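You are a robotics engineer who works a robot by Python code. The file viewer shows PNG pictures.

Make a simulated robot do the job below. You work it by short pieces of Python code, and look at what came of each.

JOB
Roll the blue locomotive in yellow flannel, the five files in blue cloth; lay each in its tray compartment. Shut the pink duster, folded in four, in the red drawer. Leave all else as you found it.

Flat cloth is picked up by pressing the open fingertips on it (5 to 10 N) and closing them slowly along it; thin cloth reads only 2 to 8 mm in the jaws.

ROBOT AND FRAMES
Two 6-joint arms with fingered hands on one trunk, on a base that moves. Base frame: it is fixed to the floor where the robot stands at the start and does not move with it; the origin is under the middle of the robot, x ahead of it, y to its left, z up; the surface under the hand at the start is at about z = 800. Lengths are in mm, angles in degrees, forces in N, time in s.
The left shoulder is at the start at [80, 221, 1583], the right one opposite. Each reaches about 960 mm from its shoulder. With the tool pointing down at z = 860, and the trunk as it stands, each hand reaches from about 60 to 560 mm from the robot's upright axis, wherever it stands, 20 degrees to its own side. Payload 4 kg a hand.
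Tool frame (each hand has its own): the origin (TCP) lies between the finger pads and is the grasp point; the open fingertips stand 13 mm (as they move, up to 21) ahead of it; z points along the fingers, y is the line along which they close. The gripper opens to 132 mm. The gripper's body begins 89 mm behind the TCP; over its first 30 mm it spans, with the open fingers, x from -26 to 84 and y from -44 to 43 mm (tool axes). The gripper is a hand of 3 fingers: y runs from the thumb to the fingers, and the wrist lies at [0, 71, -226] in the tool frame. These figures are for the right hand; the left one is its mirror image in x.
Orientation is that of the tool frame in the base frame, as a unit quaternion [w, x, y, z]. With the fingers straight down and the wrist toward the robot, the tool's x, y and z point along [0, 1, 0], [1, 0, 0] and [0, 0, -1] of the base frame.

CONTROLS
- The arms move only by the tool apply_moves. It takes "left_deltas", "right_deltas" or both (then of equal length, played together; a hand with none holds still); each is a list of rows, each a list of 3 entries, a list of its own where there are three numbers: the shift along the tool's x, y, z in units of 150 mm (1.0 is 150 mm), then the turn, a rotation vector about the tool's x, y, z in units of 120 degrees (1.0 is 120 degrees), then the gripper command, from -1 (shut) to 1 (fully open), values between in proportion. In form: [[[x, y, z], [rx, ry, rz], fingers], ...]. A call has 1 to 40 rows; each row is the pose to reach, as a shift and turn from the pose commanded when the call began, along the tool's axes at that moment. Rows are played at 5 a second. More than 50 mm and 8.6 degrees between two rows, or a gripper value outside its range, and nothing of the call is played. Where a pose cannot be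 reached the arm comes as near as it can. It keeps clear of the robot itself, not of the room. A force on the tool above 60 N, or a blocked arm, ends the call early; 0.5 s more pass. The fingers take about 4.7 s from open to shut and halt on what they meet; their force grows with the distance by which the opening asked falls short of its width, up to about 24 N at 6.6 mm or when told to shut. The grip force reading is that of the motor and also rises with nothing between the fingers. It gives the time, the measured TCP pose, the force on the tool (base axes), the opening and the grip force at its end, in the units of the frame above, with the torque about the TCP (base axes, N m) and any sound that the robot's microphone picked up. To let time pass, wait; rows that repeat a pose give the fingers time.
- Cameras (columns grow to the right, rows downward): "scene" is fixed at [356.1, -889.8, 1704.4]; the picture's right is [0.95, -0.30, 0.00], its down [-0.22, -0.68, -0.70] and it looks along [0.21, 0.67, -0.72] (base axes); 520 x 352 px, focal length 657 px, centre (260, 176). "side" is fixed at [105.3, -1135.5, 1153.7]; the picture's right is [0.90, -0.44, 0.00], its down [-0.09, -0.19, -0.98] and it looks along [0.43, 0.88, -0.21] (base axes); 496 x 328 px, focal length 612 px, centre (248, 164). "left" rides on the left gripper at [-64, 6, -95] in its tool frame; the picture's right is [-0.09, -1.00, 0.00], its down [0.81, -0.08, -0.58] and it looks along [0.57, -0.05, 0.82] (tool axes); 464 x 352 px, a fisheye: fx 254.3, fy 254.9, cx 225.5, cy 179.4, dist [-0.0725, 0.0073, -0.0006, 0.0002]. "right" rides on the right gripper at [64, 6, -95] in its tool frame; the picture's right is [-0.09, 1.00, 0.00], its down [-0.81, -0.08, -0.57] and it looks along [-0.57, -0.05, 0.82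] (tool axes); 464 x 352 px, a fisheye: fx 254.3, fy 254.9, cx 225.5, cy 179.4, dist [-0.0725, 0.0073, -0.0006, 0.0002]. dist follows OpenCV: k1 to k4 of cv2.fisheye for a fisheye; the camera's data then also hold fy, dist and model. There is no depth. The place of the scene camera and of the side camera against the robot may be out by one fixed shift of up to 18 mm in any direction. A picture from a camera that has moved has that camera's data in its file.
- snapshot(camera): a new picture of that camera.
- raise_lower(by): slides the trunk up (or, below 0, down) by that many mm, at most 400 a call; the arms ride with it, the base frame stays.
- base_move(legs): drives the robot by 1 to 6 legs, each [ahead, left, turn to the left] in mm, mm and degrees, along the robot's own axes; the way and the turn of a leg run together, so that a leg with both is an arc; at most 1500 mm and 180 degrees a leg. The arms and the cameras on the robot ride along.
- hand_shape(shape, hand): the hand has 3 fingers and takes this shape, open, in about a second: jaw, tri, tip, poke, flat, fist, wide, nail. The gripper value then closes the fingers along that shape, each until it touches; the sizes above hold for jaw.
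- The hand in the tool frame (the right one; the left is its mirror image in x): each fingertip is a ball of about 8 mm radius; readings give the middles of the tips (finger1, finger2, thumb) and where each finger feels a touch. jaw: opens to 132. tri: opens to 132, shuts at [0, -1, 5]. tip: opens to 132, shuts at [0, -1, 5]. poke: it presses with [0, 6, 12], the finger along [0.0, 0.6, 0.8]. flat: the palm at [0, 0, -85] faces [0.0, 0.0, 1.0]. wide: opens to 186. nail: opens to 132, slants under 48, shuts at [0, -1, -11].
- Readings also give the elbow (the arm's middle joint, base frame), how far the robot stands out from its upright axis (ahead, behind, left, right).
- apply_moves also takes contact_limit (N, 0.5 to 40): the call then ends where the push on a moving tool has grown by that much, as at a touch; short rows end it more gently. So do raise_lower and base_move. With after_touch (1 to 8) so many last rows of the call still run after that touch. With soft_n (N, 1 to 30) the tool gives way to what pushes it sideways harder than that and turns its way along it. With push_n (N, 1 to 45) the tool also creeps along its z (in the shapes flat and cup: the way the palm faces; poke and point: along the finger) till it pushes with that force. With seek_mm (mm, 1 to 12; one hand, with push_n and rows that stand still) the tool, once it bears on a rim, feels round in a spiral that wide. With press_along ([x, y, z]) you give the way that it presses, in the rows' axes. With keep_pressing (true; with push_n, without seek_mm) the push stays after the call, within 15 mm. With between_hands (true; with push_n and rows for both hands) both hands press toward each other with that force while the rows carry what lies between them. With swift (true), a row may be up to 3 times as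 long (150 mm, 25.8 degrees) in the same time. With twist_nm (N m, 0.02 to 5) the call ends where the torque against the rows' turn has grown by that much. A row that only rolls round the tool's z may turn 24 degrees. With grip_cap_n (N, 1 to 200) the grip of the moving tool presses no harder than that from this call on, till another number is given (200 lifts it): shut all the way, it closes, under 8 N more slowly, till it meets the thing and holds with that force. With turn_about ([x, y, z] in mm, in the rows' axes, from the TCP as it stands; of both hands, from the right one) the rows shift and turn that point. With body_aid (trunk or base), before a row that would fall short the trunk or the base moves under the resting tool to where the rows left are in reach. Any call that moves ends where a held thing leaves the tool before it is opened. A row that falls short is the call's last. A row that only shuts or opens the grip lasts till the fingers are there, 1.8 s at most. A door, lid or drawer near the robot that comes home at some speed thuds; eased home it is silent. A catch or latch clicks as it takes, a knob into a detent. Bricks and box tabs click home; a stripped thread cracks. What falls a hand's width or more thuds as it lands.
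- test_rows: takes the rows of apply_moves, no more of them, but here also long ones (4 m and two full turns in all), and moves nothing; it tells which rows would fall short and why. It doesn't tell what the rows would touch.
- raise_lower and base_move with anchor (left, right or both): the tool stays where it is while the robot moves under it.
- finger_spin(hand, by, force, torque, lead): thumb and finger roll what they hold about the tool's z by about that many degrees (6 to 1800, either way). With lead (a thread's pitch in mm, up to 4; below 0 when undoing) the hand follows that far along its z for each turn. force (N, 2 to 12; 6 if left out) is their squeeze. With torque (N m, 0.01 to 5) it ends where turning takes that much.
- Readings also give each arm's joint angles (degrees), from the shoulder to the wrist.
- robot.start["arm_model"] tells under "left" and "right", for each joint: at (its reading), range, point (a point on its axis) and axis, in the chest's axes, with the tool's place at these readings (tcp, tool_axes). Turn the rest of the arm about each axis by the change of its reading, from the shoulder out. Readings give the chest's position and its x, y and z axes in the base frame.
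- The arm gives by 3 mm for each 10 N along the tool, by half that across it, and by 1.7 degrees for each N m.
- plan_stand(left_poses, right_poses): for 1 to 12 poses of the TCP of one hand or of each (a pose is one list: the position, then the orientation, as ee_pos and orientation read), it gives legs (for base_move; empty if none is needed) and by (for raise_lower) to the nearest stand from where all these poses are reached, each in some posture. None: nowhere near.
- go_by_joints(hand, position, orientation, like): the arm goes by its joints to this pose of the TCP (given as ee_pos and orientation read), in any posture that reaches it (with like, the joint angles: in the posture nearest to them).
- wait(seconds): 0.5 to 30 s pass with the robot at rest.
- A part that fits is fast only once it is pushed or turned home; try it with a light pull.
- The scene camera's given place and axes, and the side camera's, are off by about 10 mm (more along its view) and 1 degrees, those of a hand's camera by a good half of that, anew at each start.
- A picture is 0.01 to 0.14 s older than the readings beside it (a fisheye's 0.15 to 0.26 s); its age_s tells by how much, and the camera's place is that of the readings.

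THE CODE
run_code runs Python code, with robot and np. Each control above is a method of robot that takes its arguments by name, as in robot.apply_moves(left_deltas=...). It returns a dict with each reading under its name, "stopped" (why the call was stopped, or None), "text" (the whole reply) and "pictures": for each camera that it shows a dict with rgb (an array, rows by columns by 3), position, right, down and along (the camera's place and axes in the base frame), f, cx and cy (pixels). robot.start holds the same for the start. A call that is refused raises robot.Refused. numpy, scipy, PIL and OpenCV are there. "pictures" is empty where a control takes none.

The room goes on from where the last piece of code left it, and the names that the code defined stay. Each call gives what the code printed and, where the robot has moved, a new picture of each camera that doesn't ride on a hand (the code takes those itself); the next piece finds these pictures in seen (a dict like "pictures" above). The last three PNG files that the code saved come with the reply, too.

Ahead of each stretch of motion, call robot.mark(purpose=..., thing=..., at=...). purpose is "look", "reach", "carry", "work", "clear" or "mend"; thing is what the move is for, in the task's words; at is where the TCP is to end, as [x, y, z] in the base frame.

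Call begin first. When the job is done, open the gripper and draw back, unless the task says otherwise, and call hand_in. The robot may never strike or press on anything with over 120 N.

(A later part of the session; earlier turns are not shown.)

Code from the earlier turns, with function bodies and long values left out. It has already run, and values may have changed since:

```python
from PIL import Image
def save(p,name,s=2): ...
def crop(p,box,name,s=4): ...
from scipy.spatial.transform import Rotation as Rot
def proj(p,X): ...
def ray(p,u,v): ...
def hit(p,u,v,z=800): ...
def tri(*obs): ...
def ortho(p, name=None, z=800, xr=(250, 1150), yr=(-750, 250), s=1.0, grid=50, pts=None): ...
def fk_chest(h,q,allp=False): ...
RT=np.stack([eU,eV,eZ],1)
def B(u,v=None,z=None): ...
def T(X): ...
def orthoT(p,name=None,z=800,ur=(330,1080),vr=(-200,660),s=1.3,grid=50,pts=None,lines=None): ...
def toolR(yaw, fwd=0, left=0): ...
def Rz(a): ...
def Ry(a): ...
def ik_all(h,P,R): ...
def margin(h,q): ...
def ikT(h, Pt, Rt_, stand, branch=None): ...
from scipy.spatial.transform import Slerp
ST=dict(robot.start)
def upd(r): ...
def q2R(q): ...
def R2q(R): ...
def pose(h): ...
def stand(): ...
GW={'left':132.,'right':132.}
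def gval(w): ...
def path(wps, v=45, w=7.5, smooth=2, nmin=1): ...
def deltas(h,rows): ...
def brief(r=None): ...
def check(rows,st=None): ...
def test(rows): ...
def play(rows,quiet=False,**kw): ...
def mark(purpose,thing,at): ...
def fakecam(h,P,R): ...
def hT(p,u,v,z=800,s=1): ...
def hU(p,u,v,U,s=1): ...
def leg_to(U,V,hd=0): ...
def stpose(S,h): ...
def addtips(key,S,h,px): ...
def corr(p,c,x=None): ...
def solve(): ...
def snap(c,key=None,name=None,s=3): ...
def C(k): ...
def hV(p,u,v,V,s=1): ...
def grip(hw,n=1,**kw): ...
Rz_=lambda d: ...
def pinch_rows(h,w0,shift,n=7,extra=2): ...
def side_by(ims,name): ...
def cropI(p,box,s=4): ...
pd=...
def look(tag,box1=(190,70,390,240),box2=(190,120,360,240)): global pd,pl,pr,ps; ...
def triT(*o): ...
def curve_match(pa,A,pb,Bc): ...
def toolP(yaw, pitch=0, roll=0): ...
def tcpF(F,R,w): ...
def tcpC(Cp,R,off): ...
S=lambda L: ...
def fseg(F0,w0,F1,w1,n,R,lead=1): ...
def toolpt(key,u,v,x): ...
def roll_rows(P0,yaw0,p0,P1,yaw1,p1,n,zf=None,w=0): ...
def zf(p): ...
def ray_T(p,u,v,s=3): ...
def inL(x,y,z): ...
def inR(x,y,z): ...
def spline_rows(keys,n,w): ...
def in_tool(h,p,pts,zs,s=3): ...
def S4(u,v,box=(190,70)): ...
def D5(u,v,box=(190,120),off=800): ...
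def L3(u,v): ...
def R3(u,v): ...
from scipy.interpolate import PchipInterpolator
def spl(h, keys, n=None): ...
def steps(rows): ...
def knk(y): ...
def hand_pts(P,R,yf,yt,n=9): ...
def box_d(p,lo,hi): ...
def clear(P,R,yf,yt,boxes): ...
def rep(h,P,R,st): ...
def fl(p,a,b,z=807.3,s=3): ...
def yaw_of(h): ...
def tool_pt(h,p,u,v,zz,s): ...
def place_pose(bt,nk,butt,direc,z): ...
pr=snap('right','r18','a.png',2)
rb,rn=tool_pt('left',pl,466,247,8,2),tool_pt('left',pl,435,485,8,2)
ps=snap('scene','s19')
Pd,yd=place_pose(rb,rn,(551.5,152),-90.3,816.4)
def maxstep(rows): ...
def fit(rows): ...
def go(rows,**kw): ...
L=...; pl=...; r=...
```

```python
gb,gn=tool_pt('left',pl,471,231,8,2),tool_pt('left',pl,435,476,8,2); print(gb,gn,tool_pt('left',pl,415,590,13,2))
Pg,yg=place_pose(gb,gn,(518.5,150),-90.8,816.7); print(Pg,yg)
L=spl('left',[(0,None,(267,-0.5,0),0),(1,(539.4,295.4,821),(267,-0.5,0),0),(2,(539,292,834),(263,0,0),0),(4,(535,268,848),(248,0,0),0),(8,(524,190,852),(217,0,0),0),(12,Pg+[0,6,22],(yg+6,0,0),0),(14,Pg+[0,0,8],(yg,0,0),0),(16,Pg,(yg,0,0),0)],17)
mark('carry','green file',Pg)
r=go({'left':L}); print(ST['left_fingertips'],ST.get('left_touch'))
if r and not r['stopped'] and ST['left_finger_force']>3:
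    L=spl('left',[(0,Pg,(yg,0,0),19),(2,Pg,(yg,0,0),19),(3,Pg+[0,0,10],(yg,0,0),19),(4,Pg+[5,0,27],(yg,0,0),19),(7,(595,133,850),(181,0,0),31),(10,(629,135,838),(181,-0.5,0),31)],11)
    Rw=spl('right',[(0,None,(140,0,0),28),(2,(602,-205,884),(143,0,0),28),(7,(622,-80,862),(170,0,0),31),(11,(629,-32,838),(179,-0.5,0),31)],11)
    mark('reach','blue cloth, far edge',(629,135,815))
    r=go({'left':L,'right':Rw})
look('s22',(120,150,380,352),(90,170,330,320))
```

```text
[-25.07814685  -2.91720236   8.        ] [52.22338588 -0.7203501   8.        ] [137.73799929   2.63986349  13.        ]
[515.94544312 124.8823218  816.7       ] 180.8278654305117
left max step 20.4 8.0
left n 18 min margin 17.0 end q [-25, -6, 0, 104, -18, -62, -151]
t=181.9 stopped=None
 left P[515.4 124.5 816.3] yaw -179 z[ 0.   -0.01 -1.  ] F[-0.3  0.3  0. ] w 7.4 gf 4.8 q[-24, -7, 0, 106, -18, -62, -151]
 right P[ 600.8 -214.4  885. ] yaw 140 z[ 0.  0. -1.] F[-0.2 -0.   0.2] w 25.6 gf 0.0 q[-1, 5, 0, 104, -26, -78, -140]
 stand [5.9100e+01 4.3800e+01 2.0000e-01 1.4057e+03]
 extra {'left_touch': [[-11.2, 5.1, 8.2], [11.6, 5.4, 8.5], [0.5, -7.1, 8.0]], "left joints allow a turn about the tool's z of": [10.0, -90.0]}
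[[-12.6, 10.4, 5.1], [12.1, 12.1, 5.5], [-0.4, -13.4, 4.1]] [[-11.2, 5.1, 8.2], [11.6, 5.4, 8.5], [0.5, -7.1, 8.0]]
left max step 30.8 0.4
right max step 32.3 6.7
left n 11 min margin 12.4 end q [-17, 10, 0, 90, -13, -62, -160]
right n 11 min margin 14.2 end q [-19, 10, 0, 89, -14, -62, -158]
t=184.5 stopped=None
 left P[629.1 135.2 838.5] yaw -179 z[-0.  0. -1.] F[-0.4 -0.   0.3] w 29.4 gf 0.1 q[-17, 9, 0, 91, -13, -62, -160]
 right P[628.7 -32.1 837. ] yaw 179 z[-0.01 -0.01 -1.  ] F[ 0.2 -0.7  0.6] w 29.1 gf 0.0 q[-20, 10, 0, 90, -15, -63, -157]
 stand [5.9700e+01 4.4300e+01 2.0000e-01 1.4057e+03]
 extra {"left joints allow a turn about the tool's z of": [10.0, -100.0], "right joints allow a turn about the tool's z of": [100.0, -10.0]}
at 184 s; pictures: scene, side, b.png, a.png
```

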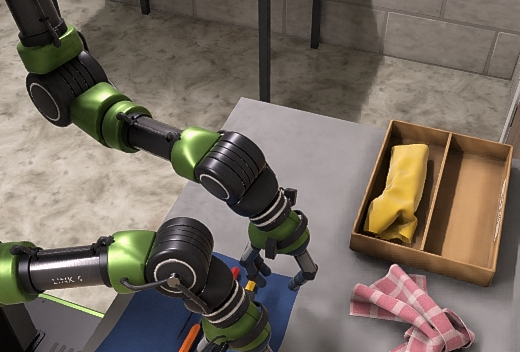

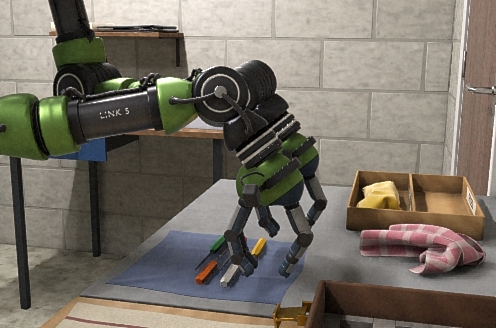

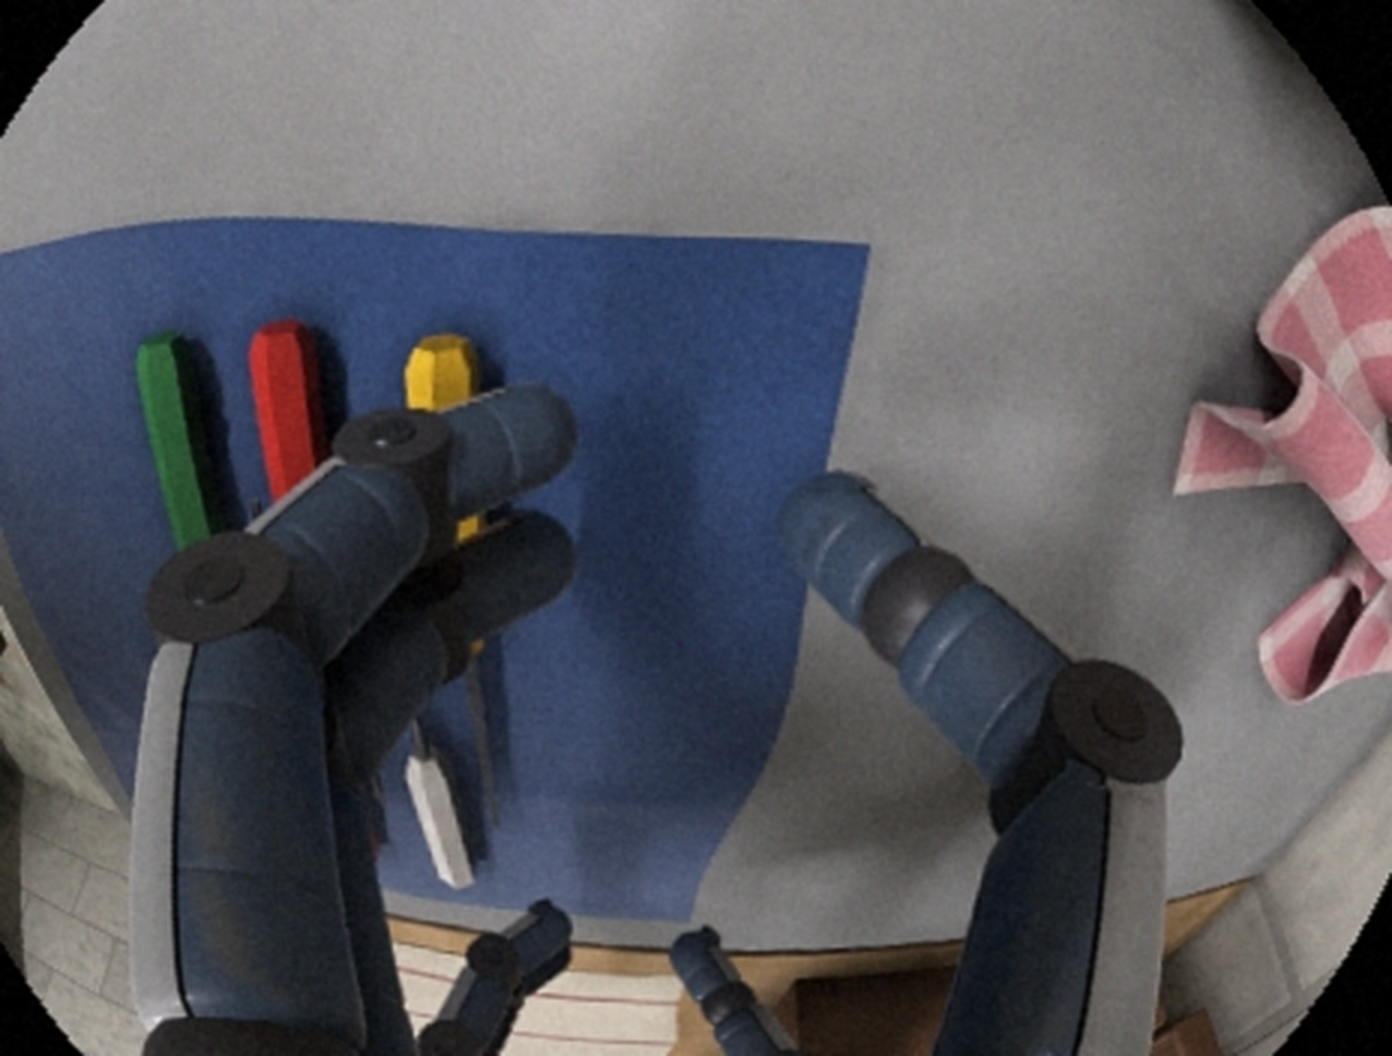

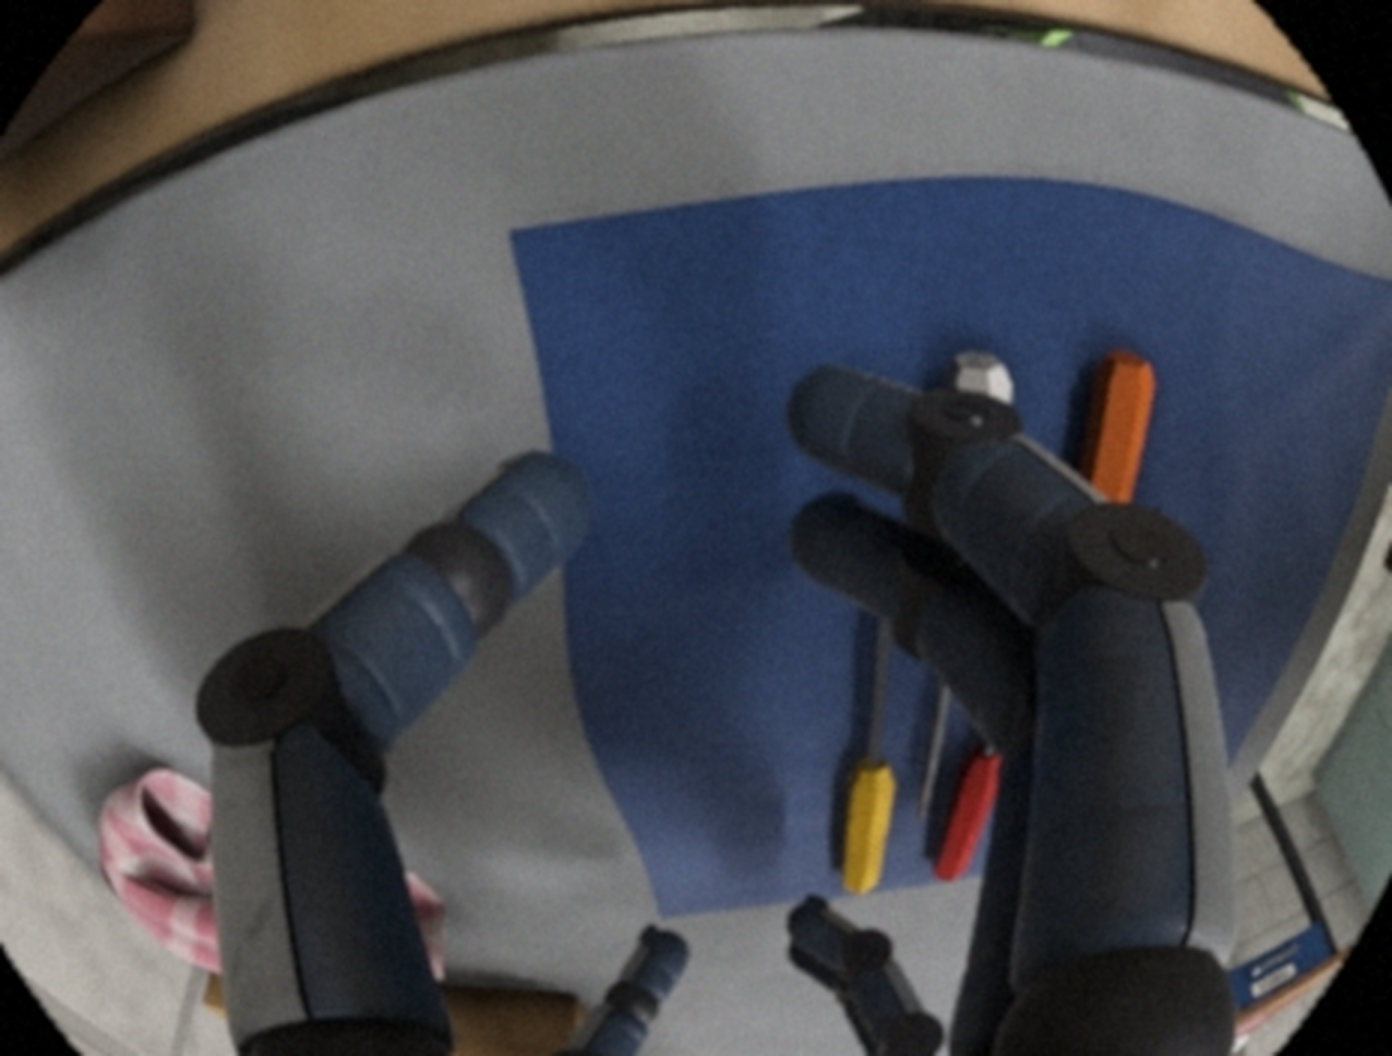

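```python
print('left edge',[hT(pl,u,v,801.3,3).tolist() for u,v in [(869,244),(848,350),(828,462),(805,620),(775,750),(692,920)]])
print('right edge',[hT(pr,u,v,801.3,3).tolist() for u,v in [(511,231),(535,340),(552,445),(566,600),(590,750),(660,915)]])
print('yellow',hT(pl,442,338,808.3,3),hT(pl,478,380,808.3,3),'red',hT(pl,283,323,808.3,3),'green',hT(pl,160,335,808.3,3),'white',hT(pr,980,355,808.3,3),'orange',hT(pr,1127,354,808.3,3))
def tilt(h):
    P,R=pose(h); t=np.array(ST[h+'_fingertips']); return (P+t@R.T).round(1).tolist()
print(tilt('left'),tilt('right'))
side_by([orthoT(pl,None,z=803,ur=(400,700),vr=(-90,200),s=2.6,grid=20),orthoT(pr,None,z=803,ur=(400,700),vr=(-90,200),s=2.6,grid=20)],'c.png')
```

```text
left edge [[660.3, 174.6, 801.3], [660.3, 153.5, 801.3], [661.1, 129.3, 801.3], [664.9, 87.7, 801.3], [667.2, 39.7, 801.3], [657.7, -72.3, 801.3]]
right edge [[655.6, -72.2, 801.3], [655.0, -50.3, 801.3], [656.0, -27.7, 801.3], [660.9, 11.9, 801.3], [665.8, 65.8, 801.3], [660.3, 171.6, 801.3]]
yellow [586.4 151.3 808.3] [593.2 143.3 808.3] red [553.  153.9 808.3] green [519.6 152.2 808.3] white [571.3 -41.8 808.3] orange [535.8 -41.4 808.3]
[[605.4, 147.9, 832.0], [605.6, 123.0, 833.4], [655.0, 135.4, 834.7]] [[606.0, -43.9, 831.5], [604.4, -19.8, 831.0], [652.8, -32.2, 832.3]]
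at 184 s; pictures: c.png
```

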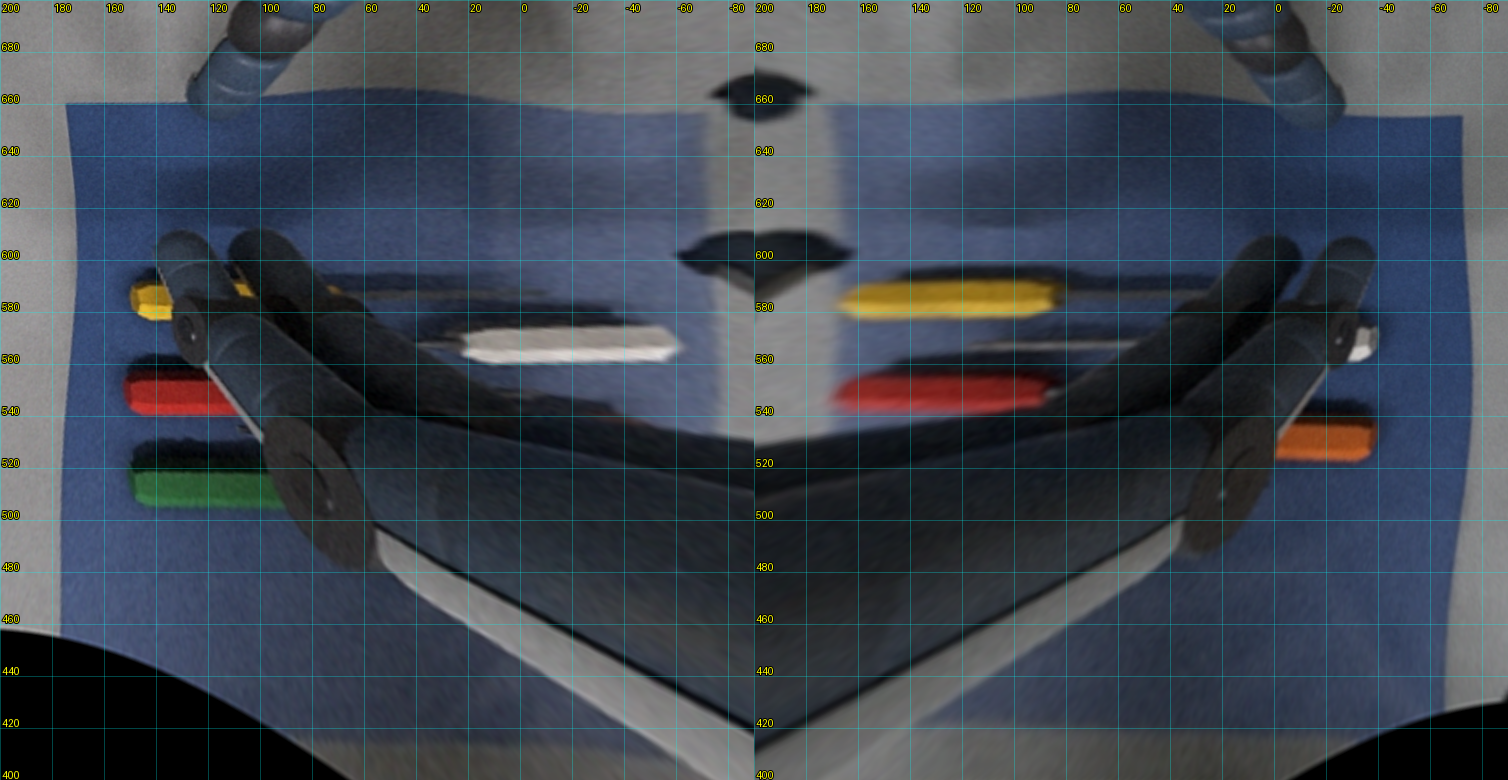

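```python
def wrench(h):
    return RT.T@np.array(ST[h+'_wrist_force']), RT.T@np.array(ST[h+'_torque'])
W0={h:wrench(h) for h in ('left','right')}
RLp=toolP(180.5,-0.7); RRp=toolP(179.5,-0.5)
rows={'left':[(np.array([627.7,135,z]),RLp,31) for z in (829,821,817.5)],'right':[(np.array([624.2,-32,z]),RRp,31) for z in (829,821,817.5)]}
mark('work','pinch the far edge of the blue cloth',(627,135,815))
r=go(rows,quiet=True)
rows={'left':[(np.array([627.7,135,815.5]),RLp,31)]*5,'right':[(np.array([624.2,-32,815.5]),RRp,31)]*5}
r=play(rows,push_n=7)
for h in ('left','right'):
    F,Tq=wrench(h); print(h,(F-W0[h][0]).round(1),(Tq-W0[h][1]).round(3),tilt(h),ST.get(h+'_touch'))
```

```text
left max step 9.6 0.6
right max step 9.2 0.9
left n 3 min margin 12.2 end q [-17, 10, 0, 87, -13, -59, -159]
right n 3 min margin 14.1 end q [-19, 9, 0, 87, -14, -59, -157]
t=187.1 stopped=None
 left P[628.7 134.8 814.7] yaw -179 z[-0.01 -0.   -1.  ] F[-1.   0.7  8.1] w 30.4 gf 0.0 q[-17, 9, 0, 87, -13, -59, -159]
 right P[624.9 -31.5 814.6] yaw 180 z[-0.01  0.   -1.  ] F[-1.1 -0.6  6.4] w 32.0 gf 0.0 q[-19, 10, 0, 87, -14, -59, -157]
 stand [5.7800e+01 4.4200e+01 2.0000e-01 1.4058e+03]
 extra {'left_mean force': [-0.16, 1.3, 7.71], 'right_mean force': [-1.24, -0.15, 7.11], "left joints allow a turn about the tool's z of": [10.0, -110.0], "right joints allow a turn about the tool's z of": [110.0, -10.0]}
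left [-0.6  0.8  7.8] [-0.048 -0.116  0.02 ] [[604.7, 145.7, 809.6], [604.9, 122.8, 809.5], [652.2, 135.1, 810.6]] [[-11.2, 5.1, 8.2], [11.6, 5.4, 8.5], [0.5, -7.1, 8.0]]
right [-1.3  0.1  5.8] [-0.023 -0.083  0.   ] [[601.8, -43.4, 809.3], [601.1, -19.0, 809.8], [648.8, -31.5, 810.6]] [[10.5, 5.1, 9.2], [-12.1, 6.4, 9.6], [1.1, -7.4, 8.0]]
at 187 s; pictures: scene, side
```

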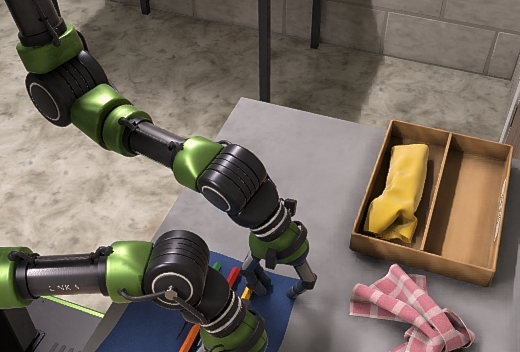

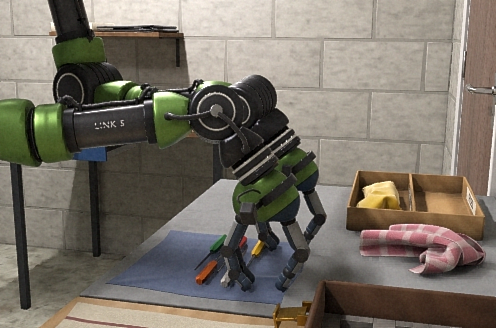

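```python
def pinch2(h,w0,dp=0,shift=(0,0,0),n=7,extra=3):
    P,R=pose(h); R2=R@Rot.from_rotvec([np.radians(dp),0,0]).as_matrix(); out=[]
    for k in range(1,n+1):
        f=k/n; w=w0*(1-f); out.append((P+np.array(shift,float)*f,R2,w if w>12 else 0))
    return out+[out[-1]]*extra
r=play({'left':pinch2('left',31,0.25),'right':pinch2('right',31,0.25)},push_n=7,grip_cap_n=14)
for h in ('left','right'): print(h,ST[h+'_fingertips'],ST[h+'_gripper_width'],ST[h+'_finger_force'])
look('s23',(120,150,380,352),(90,170,330,320))
```

```text
t=190.9 stopped=None
 left P[628.5 134.  814.7] yaw -179 z[-0.01  0.   -1.  ] F[-0.8 -0.6  7.1] w 0.0 gf 13.3 q[-17, 9, 0, 87, -13, -59, -159]
 right P[625.7 -30.8 814.9] yaw 180 z[ 0.01  0.01 -1.  ] F[0.5 0.2 8.3] w 0.0 gf 14.3 q[-19, 9, 0, 87, -14, -58, -157]
 stand [5.8000e+01 4.4200e+01 2.0000e-01 1.4058e+03]
 extra {'left_mean force': [-0.64, 0.21, 7.09], 'right_mean force': [-0.11, -0.05, 6.81], "left joints allow a turn about the tool's z of": [10.0, -110.0], "right joints allow a turn about the tool's z of": [110.0, -10.0]}
left [[-12.3, 3.5, 4.0], [12.1, 3.6, 4.8], [0.6, -6.5, 3.7]] 0.0 13.3
right [[12.1, 4.7, 5.7], [-11.3, 4.0, 4.9], [0.3, -7.1, 4.3]] 0.0 14.3
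at 191 s; pictures: scene, side, b.png, a.png
```

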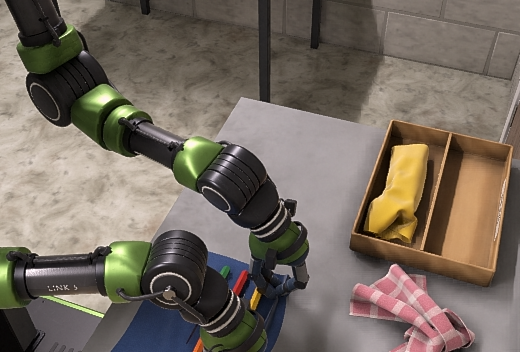

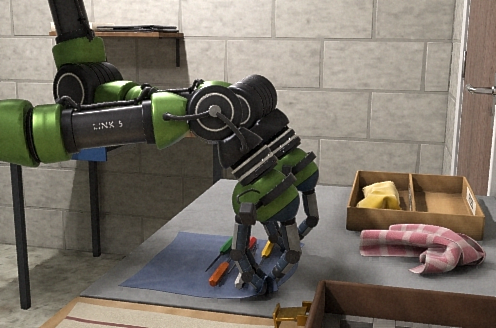

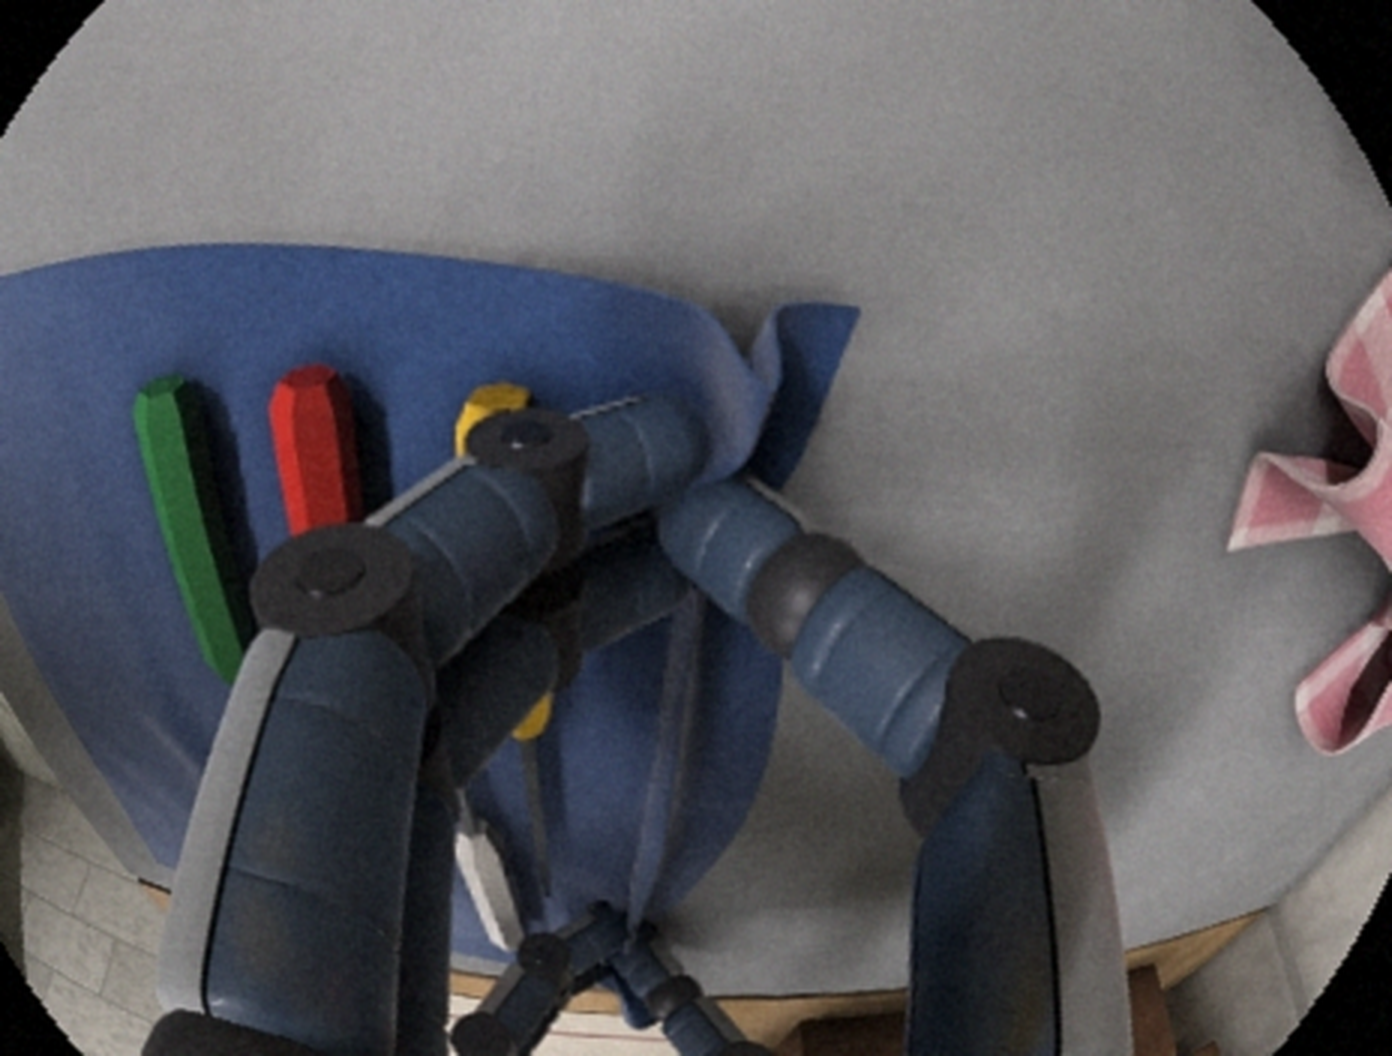

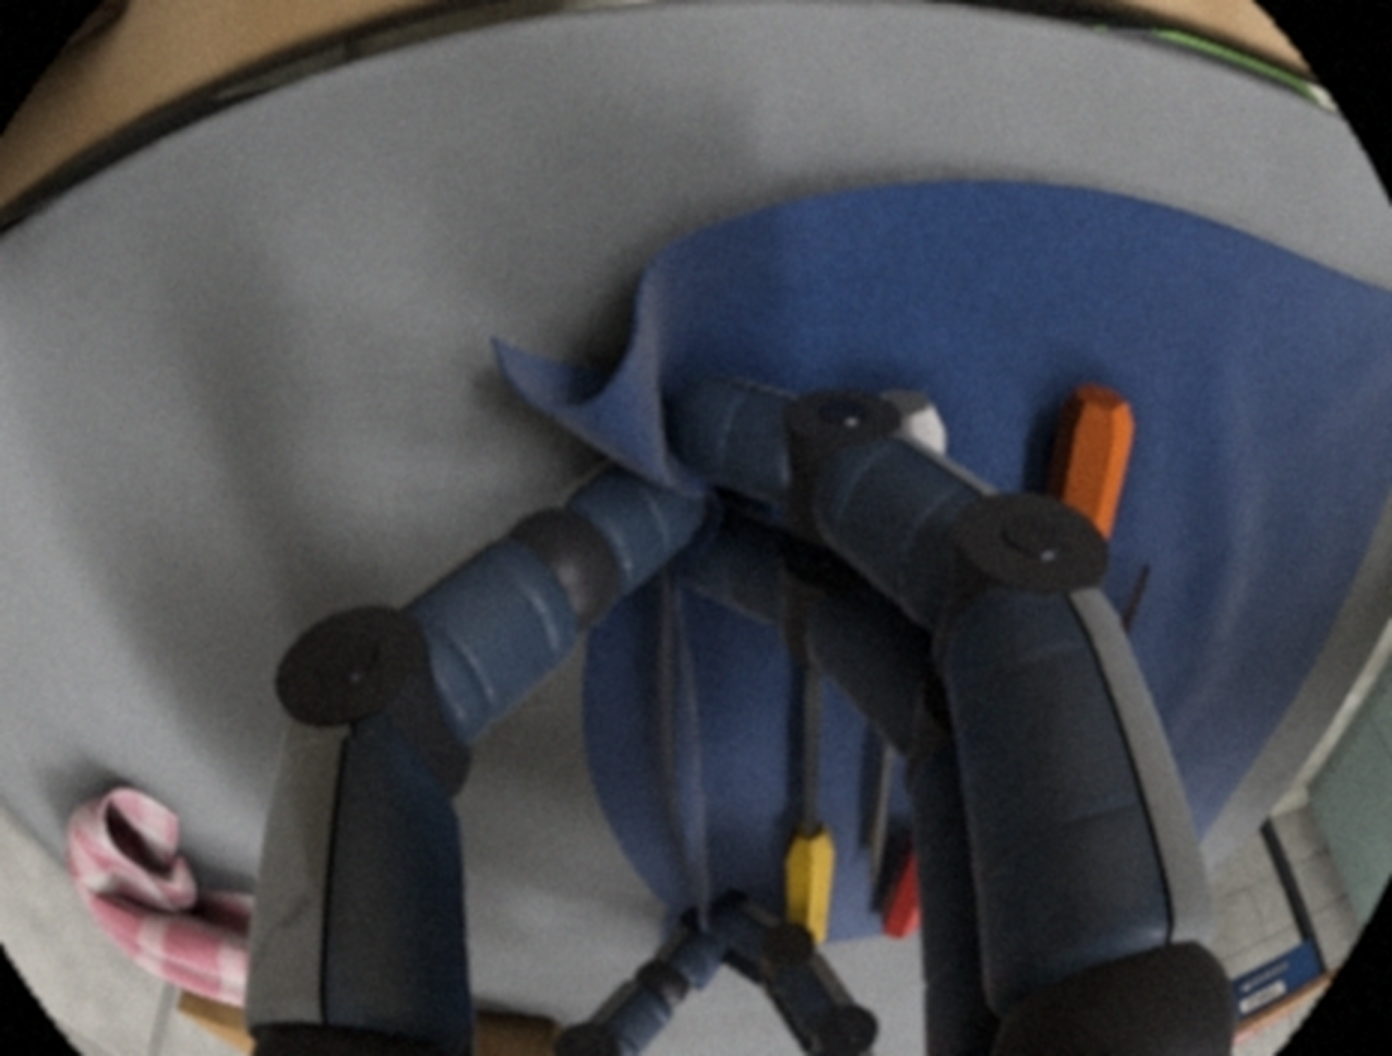

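```python
def gam(I,g=0.6): return Image.fromarray((255*(np.asarray(I)/255.)**g).astype(np.uint8))
side_by([gam(cropI(pl,(190,80,300,220),7)),gam(cropI(pr,(150,70,270,210),7))],'a.png')
side_by([gam(cropI(pl,(170,280,250,350),10)),gam(cropI(pr,(200,280,280,350),10))],'b.png')
side_by([gam(cropI(ps,(240,255,320,325),10)),gam(cropI(pd,(225,240,305,310),10))],'c.png')
print('yellow',hT(pl,497,388,808.3,3),'green',hT(pl,165,380,808.3,3),'orange',hT(pr,1102,390,808.3,3))
print('edge mid',hT(pl,780,700,802,3),hT(pr,585,700,802,3),'corner L',hT(pl,860,308,802,3))
```

```text
yellow [601.5 151.7 808.3] green [538.  151.2 808.3] orange [554.  -44.5 808.3]
edge mid [656.3  85.  802. ] [653.1  25.1 802. ] corner L [653.4 167.9 802. ]
at 191 s; pictures: a.png, b.png, c.png
```

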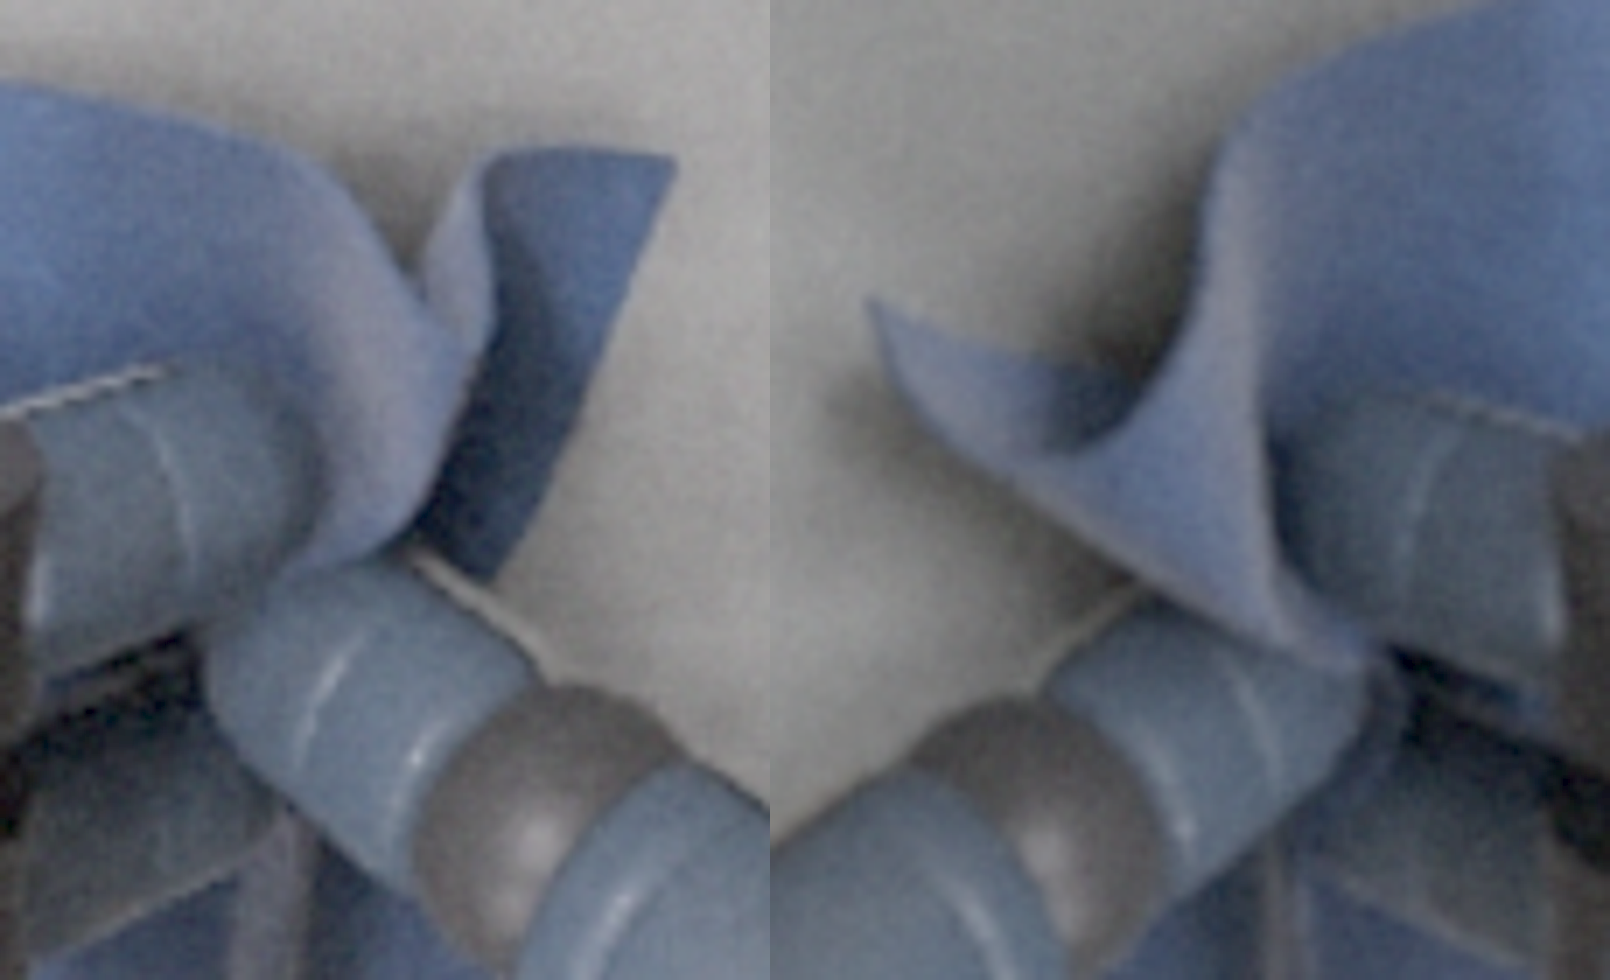

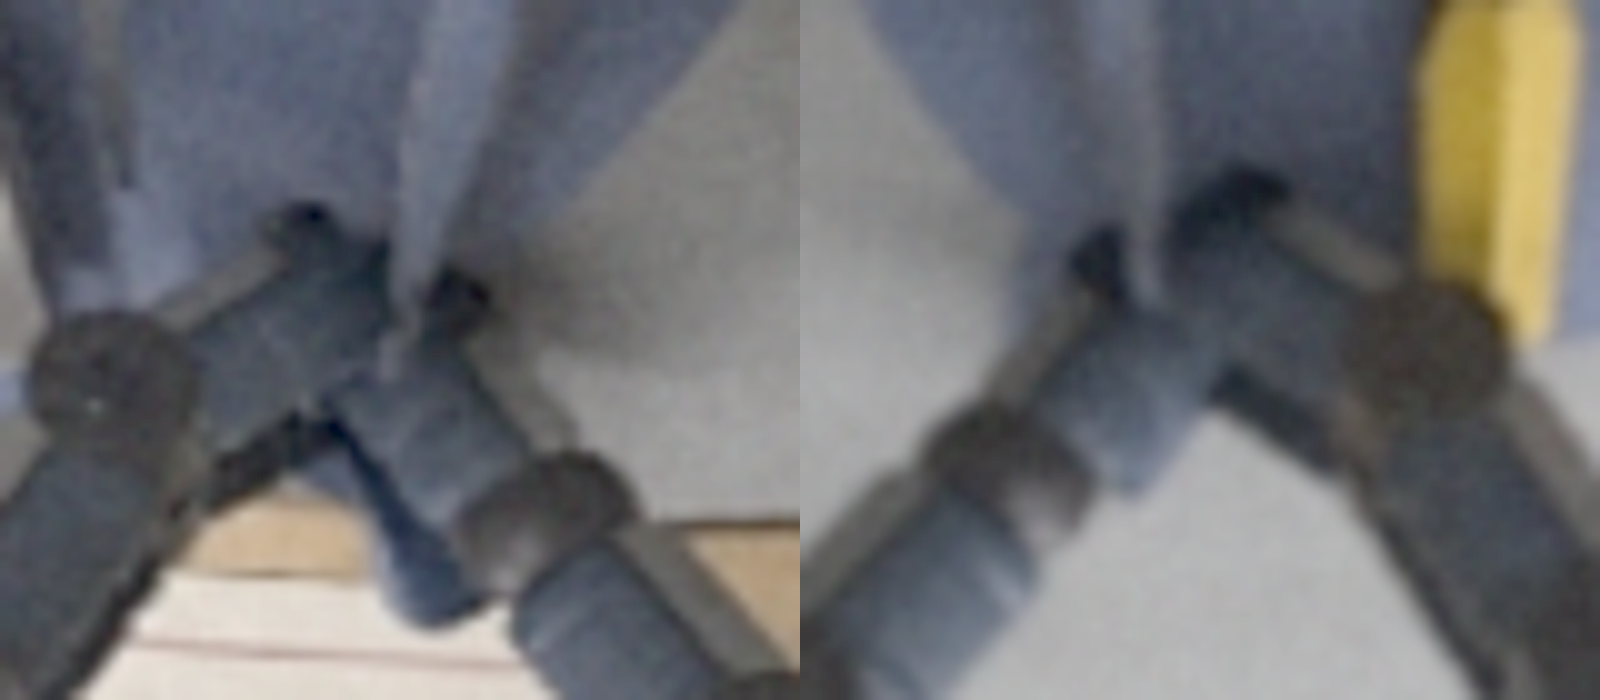

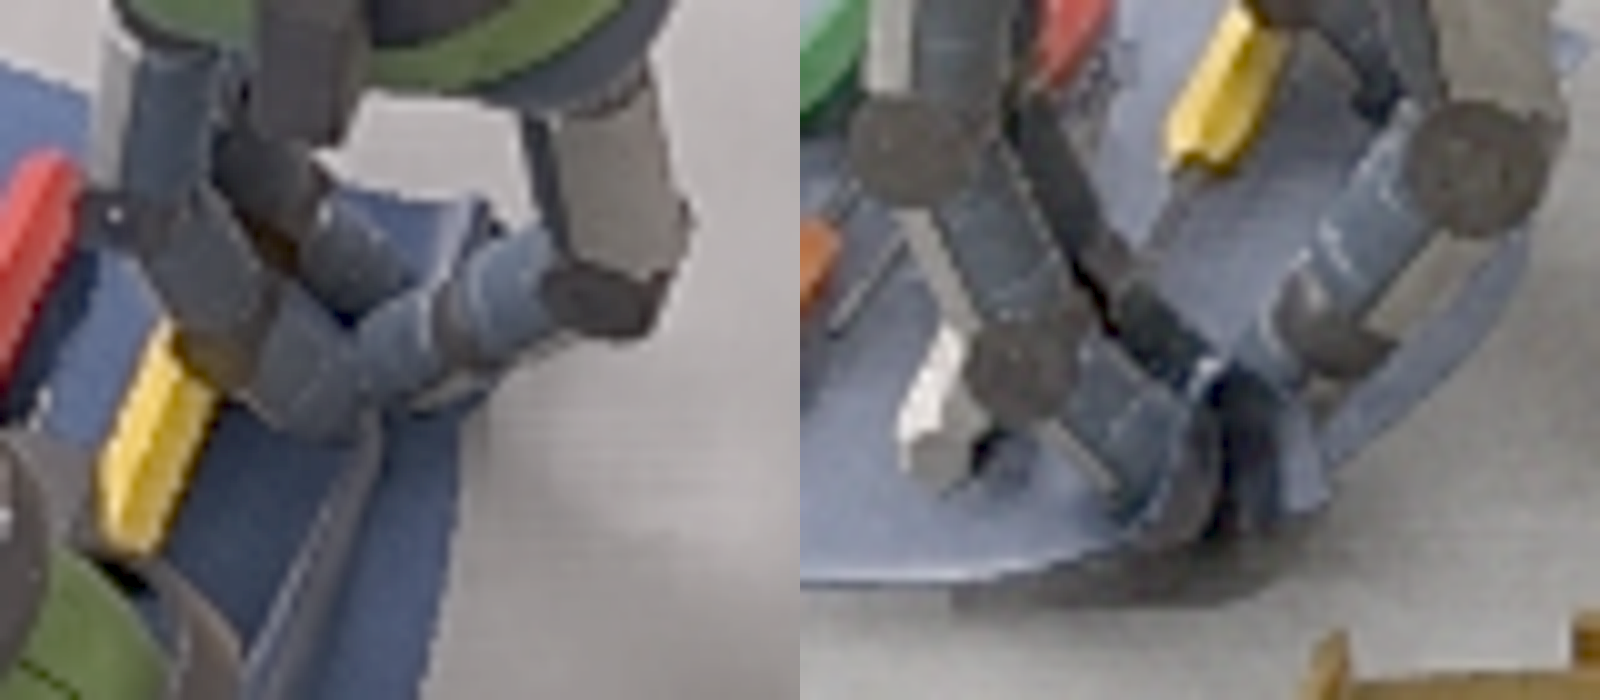

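```python
mark('work','fold the far flap of the blue cloth over the files',(540,135,835))
L=spl('left',[(0,None,(180.5,-0.5),0),(1,(628.3,134,822),(180.5,0),0),(2,(626,134,831),(180.5,2),0),(3,(621,134,840),(180.5,5),0)])
Rw=spl('right',[(0,None,(179.5,0),0),(1,(625.5,-31,822),(179.5,0),0),(2,(623.5,-31,831),(179.5,2),0),(3,(619,-31,840),(179.5,5),0)])
r=go({'left':L,'right':Rw})
look('s24',(200,220,360,352),(170,200,330,320))
```

```text
left max step 10.3 3.0
right max step 10.1 3.0
left n 3 min margin 12.8 end q [-19, 6, 0, 94, -16, -57, -158]
right n 3 min margin 14.7 end q [-20, 6, 0, 94, -17, -58, -156]
t=192.1 stopped=None
 left P[620.8 134.  836.6] yaw -180 z[ 0.09  0.   -1.  ] F[-0.7 -2.3 -0.2] w 0.0 gf 13.9 q[-18, 5, 0, 95, -16, -57, -158]
 right P[618.  -31.5 835.5] yaw 179 z[ 0.08 -0.   -1.  ] F[ 0.1  2.  -0.1] w 0.0 gf 13.8 q[-21, 6, 0, 94, -18, -58, -155]
 stand [5.9200e+01 4.4200e+01 2.0000e-01 1.4057e+03]
 extra {"left joints allow a turn about the tool's z of": [10.0, -110.0], "right joints allow a turn about the tool's z of": [100.0, -10.0]}
at 193 s; pictures: scene, side, b.png, a.png, c.png
```

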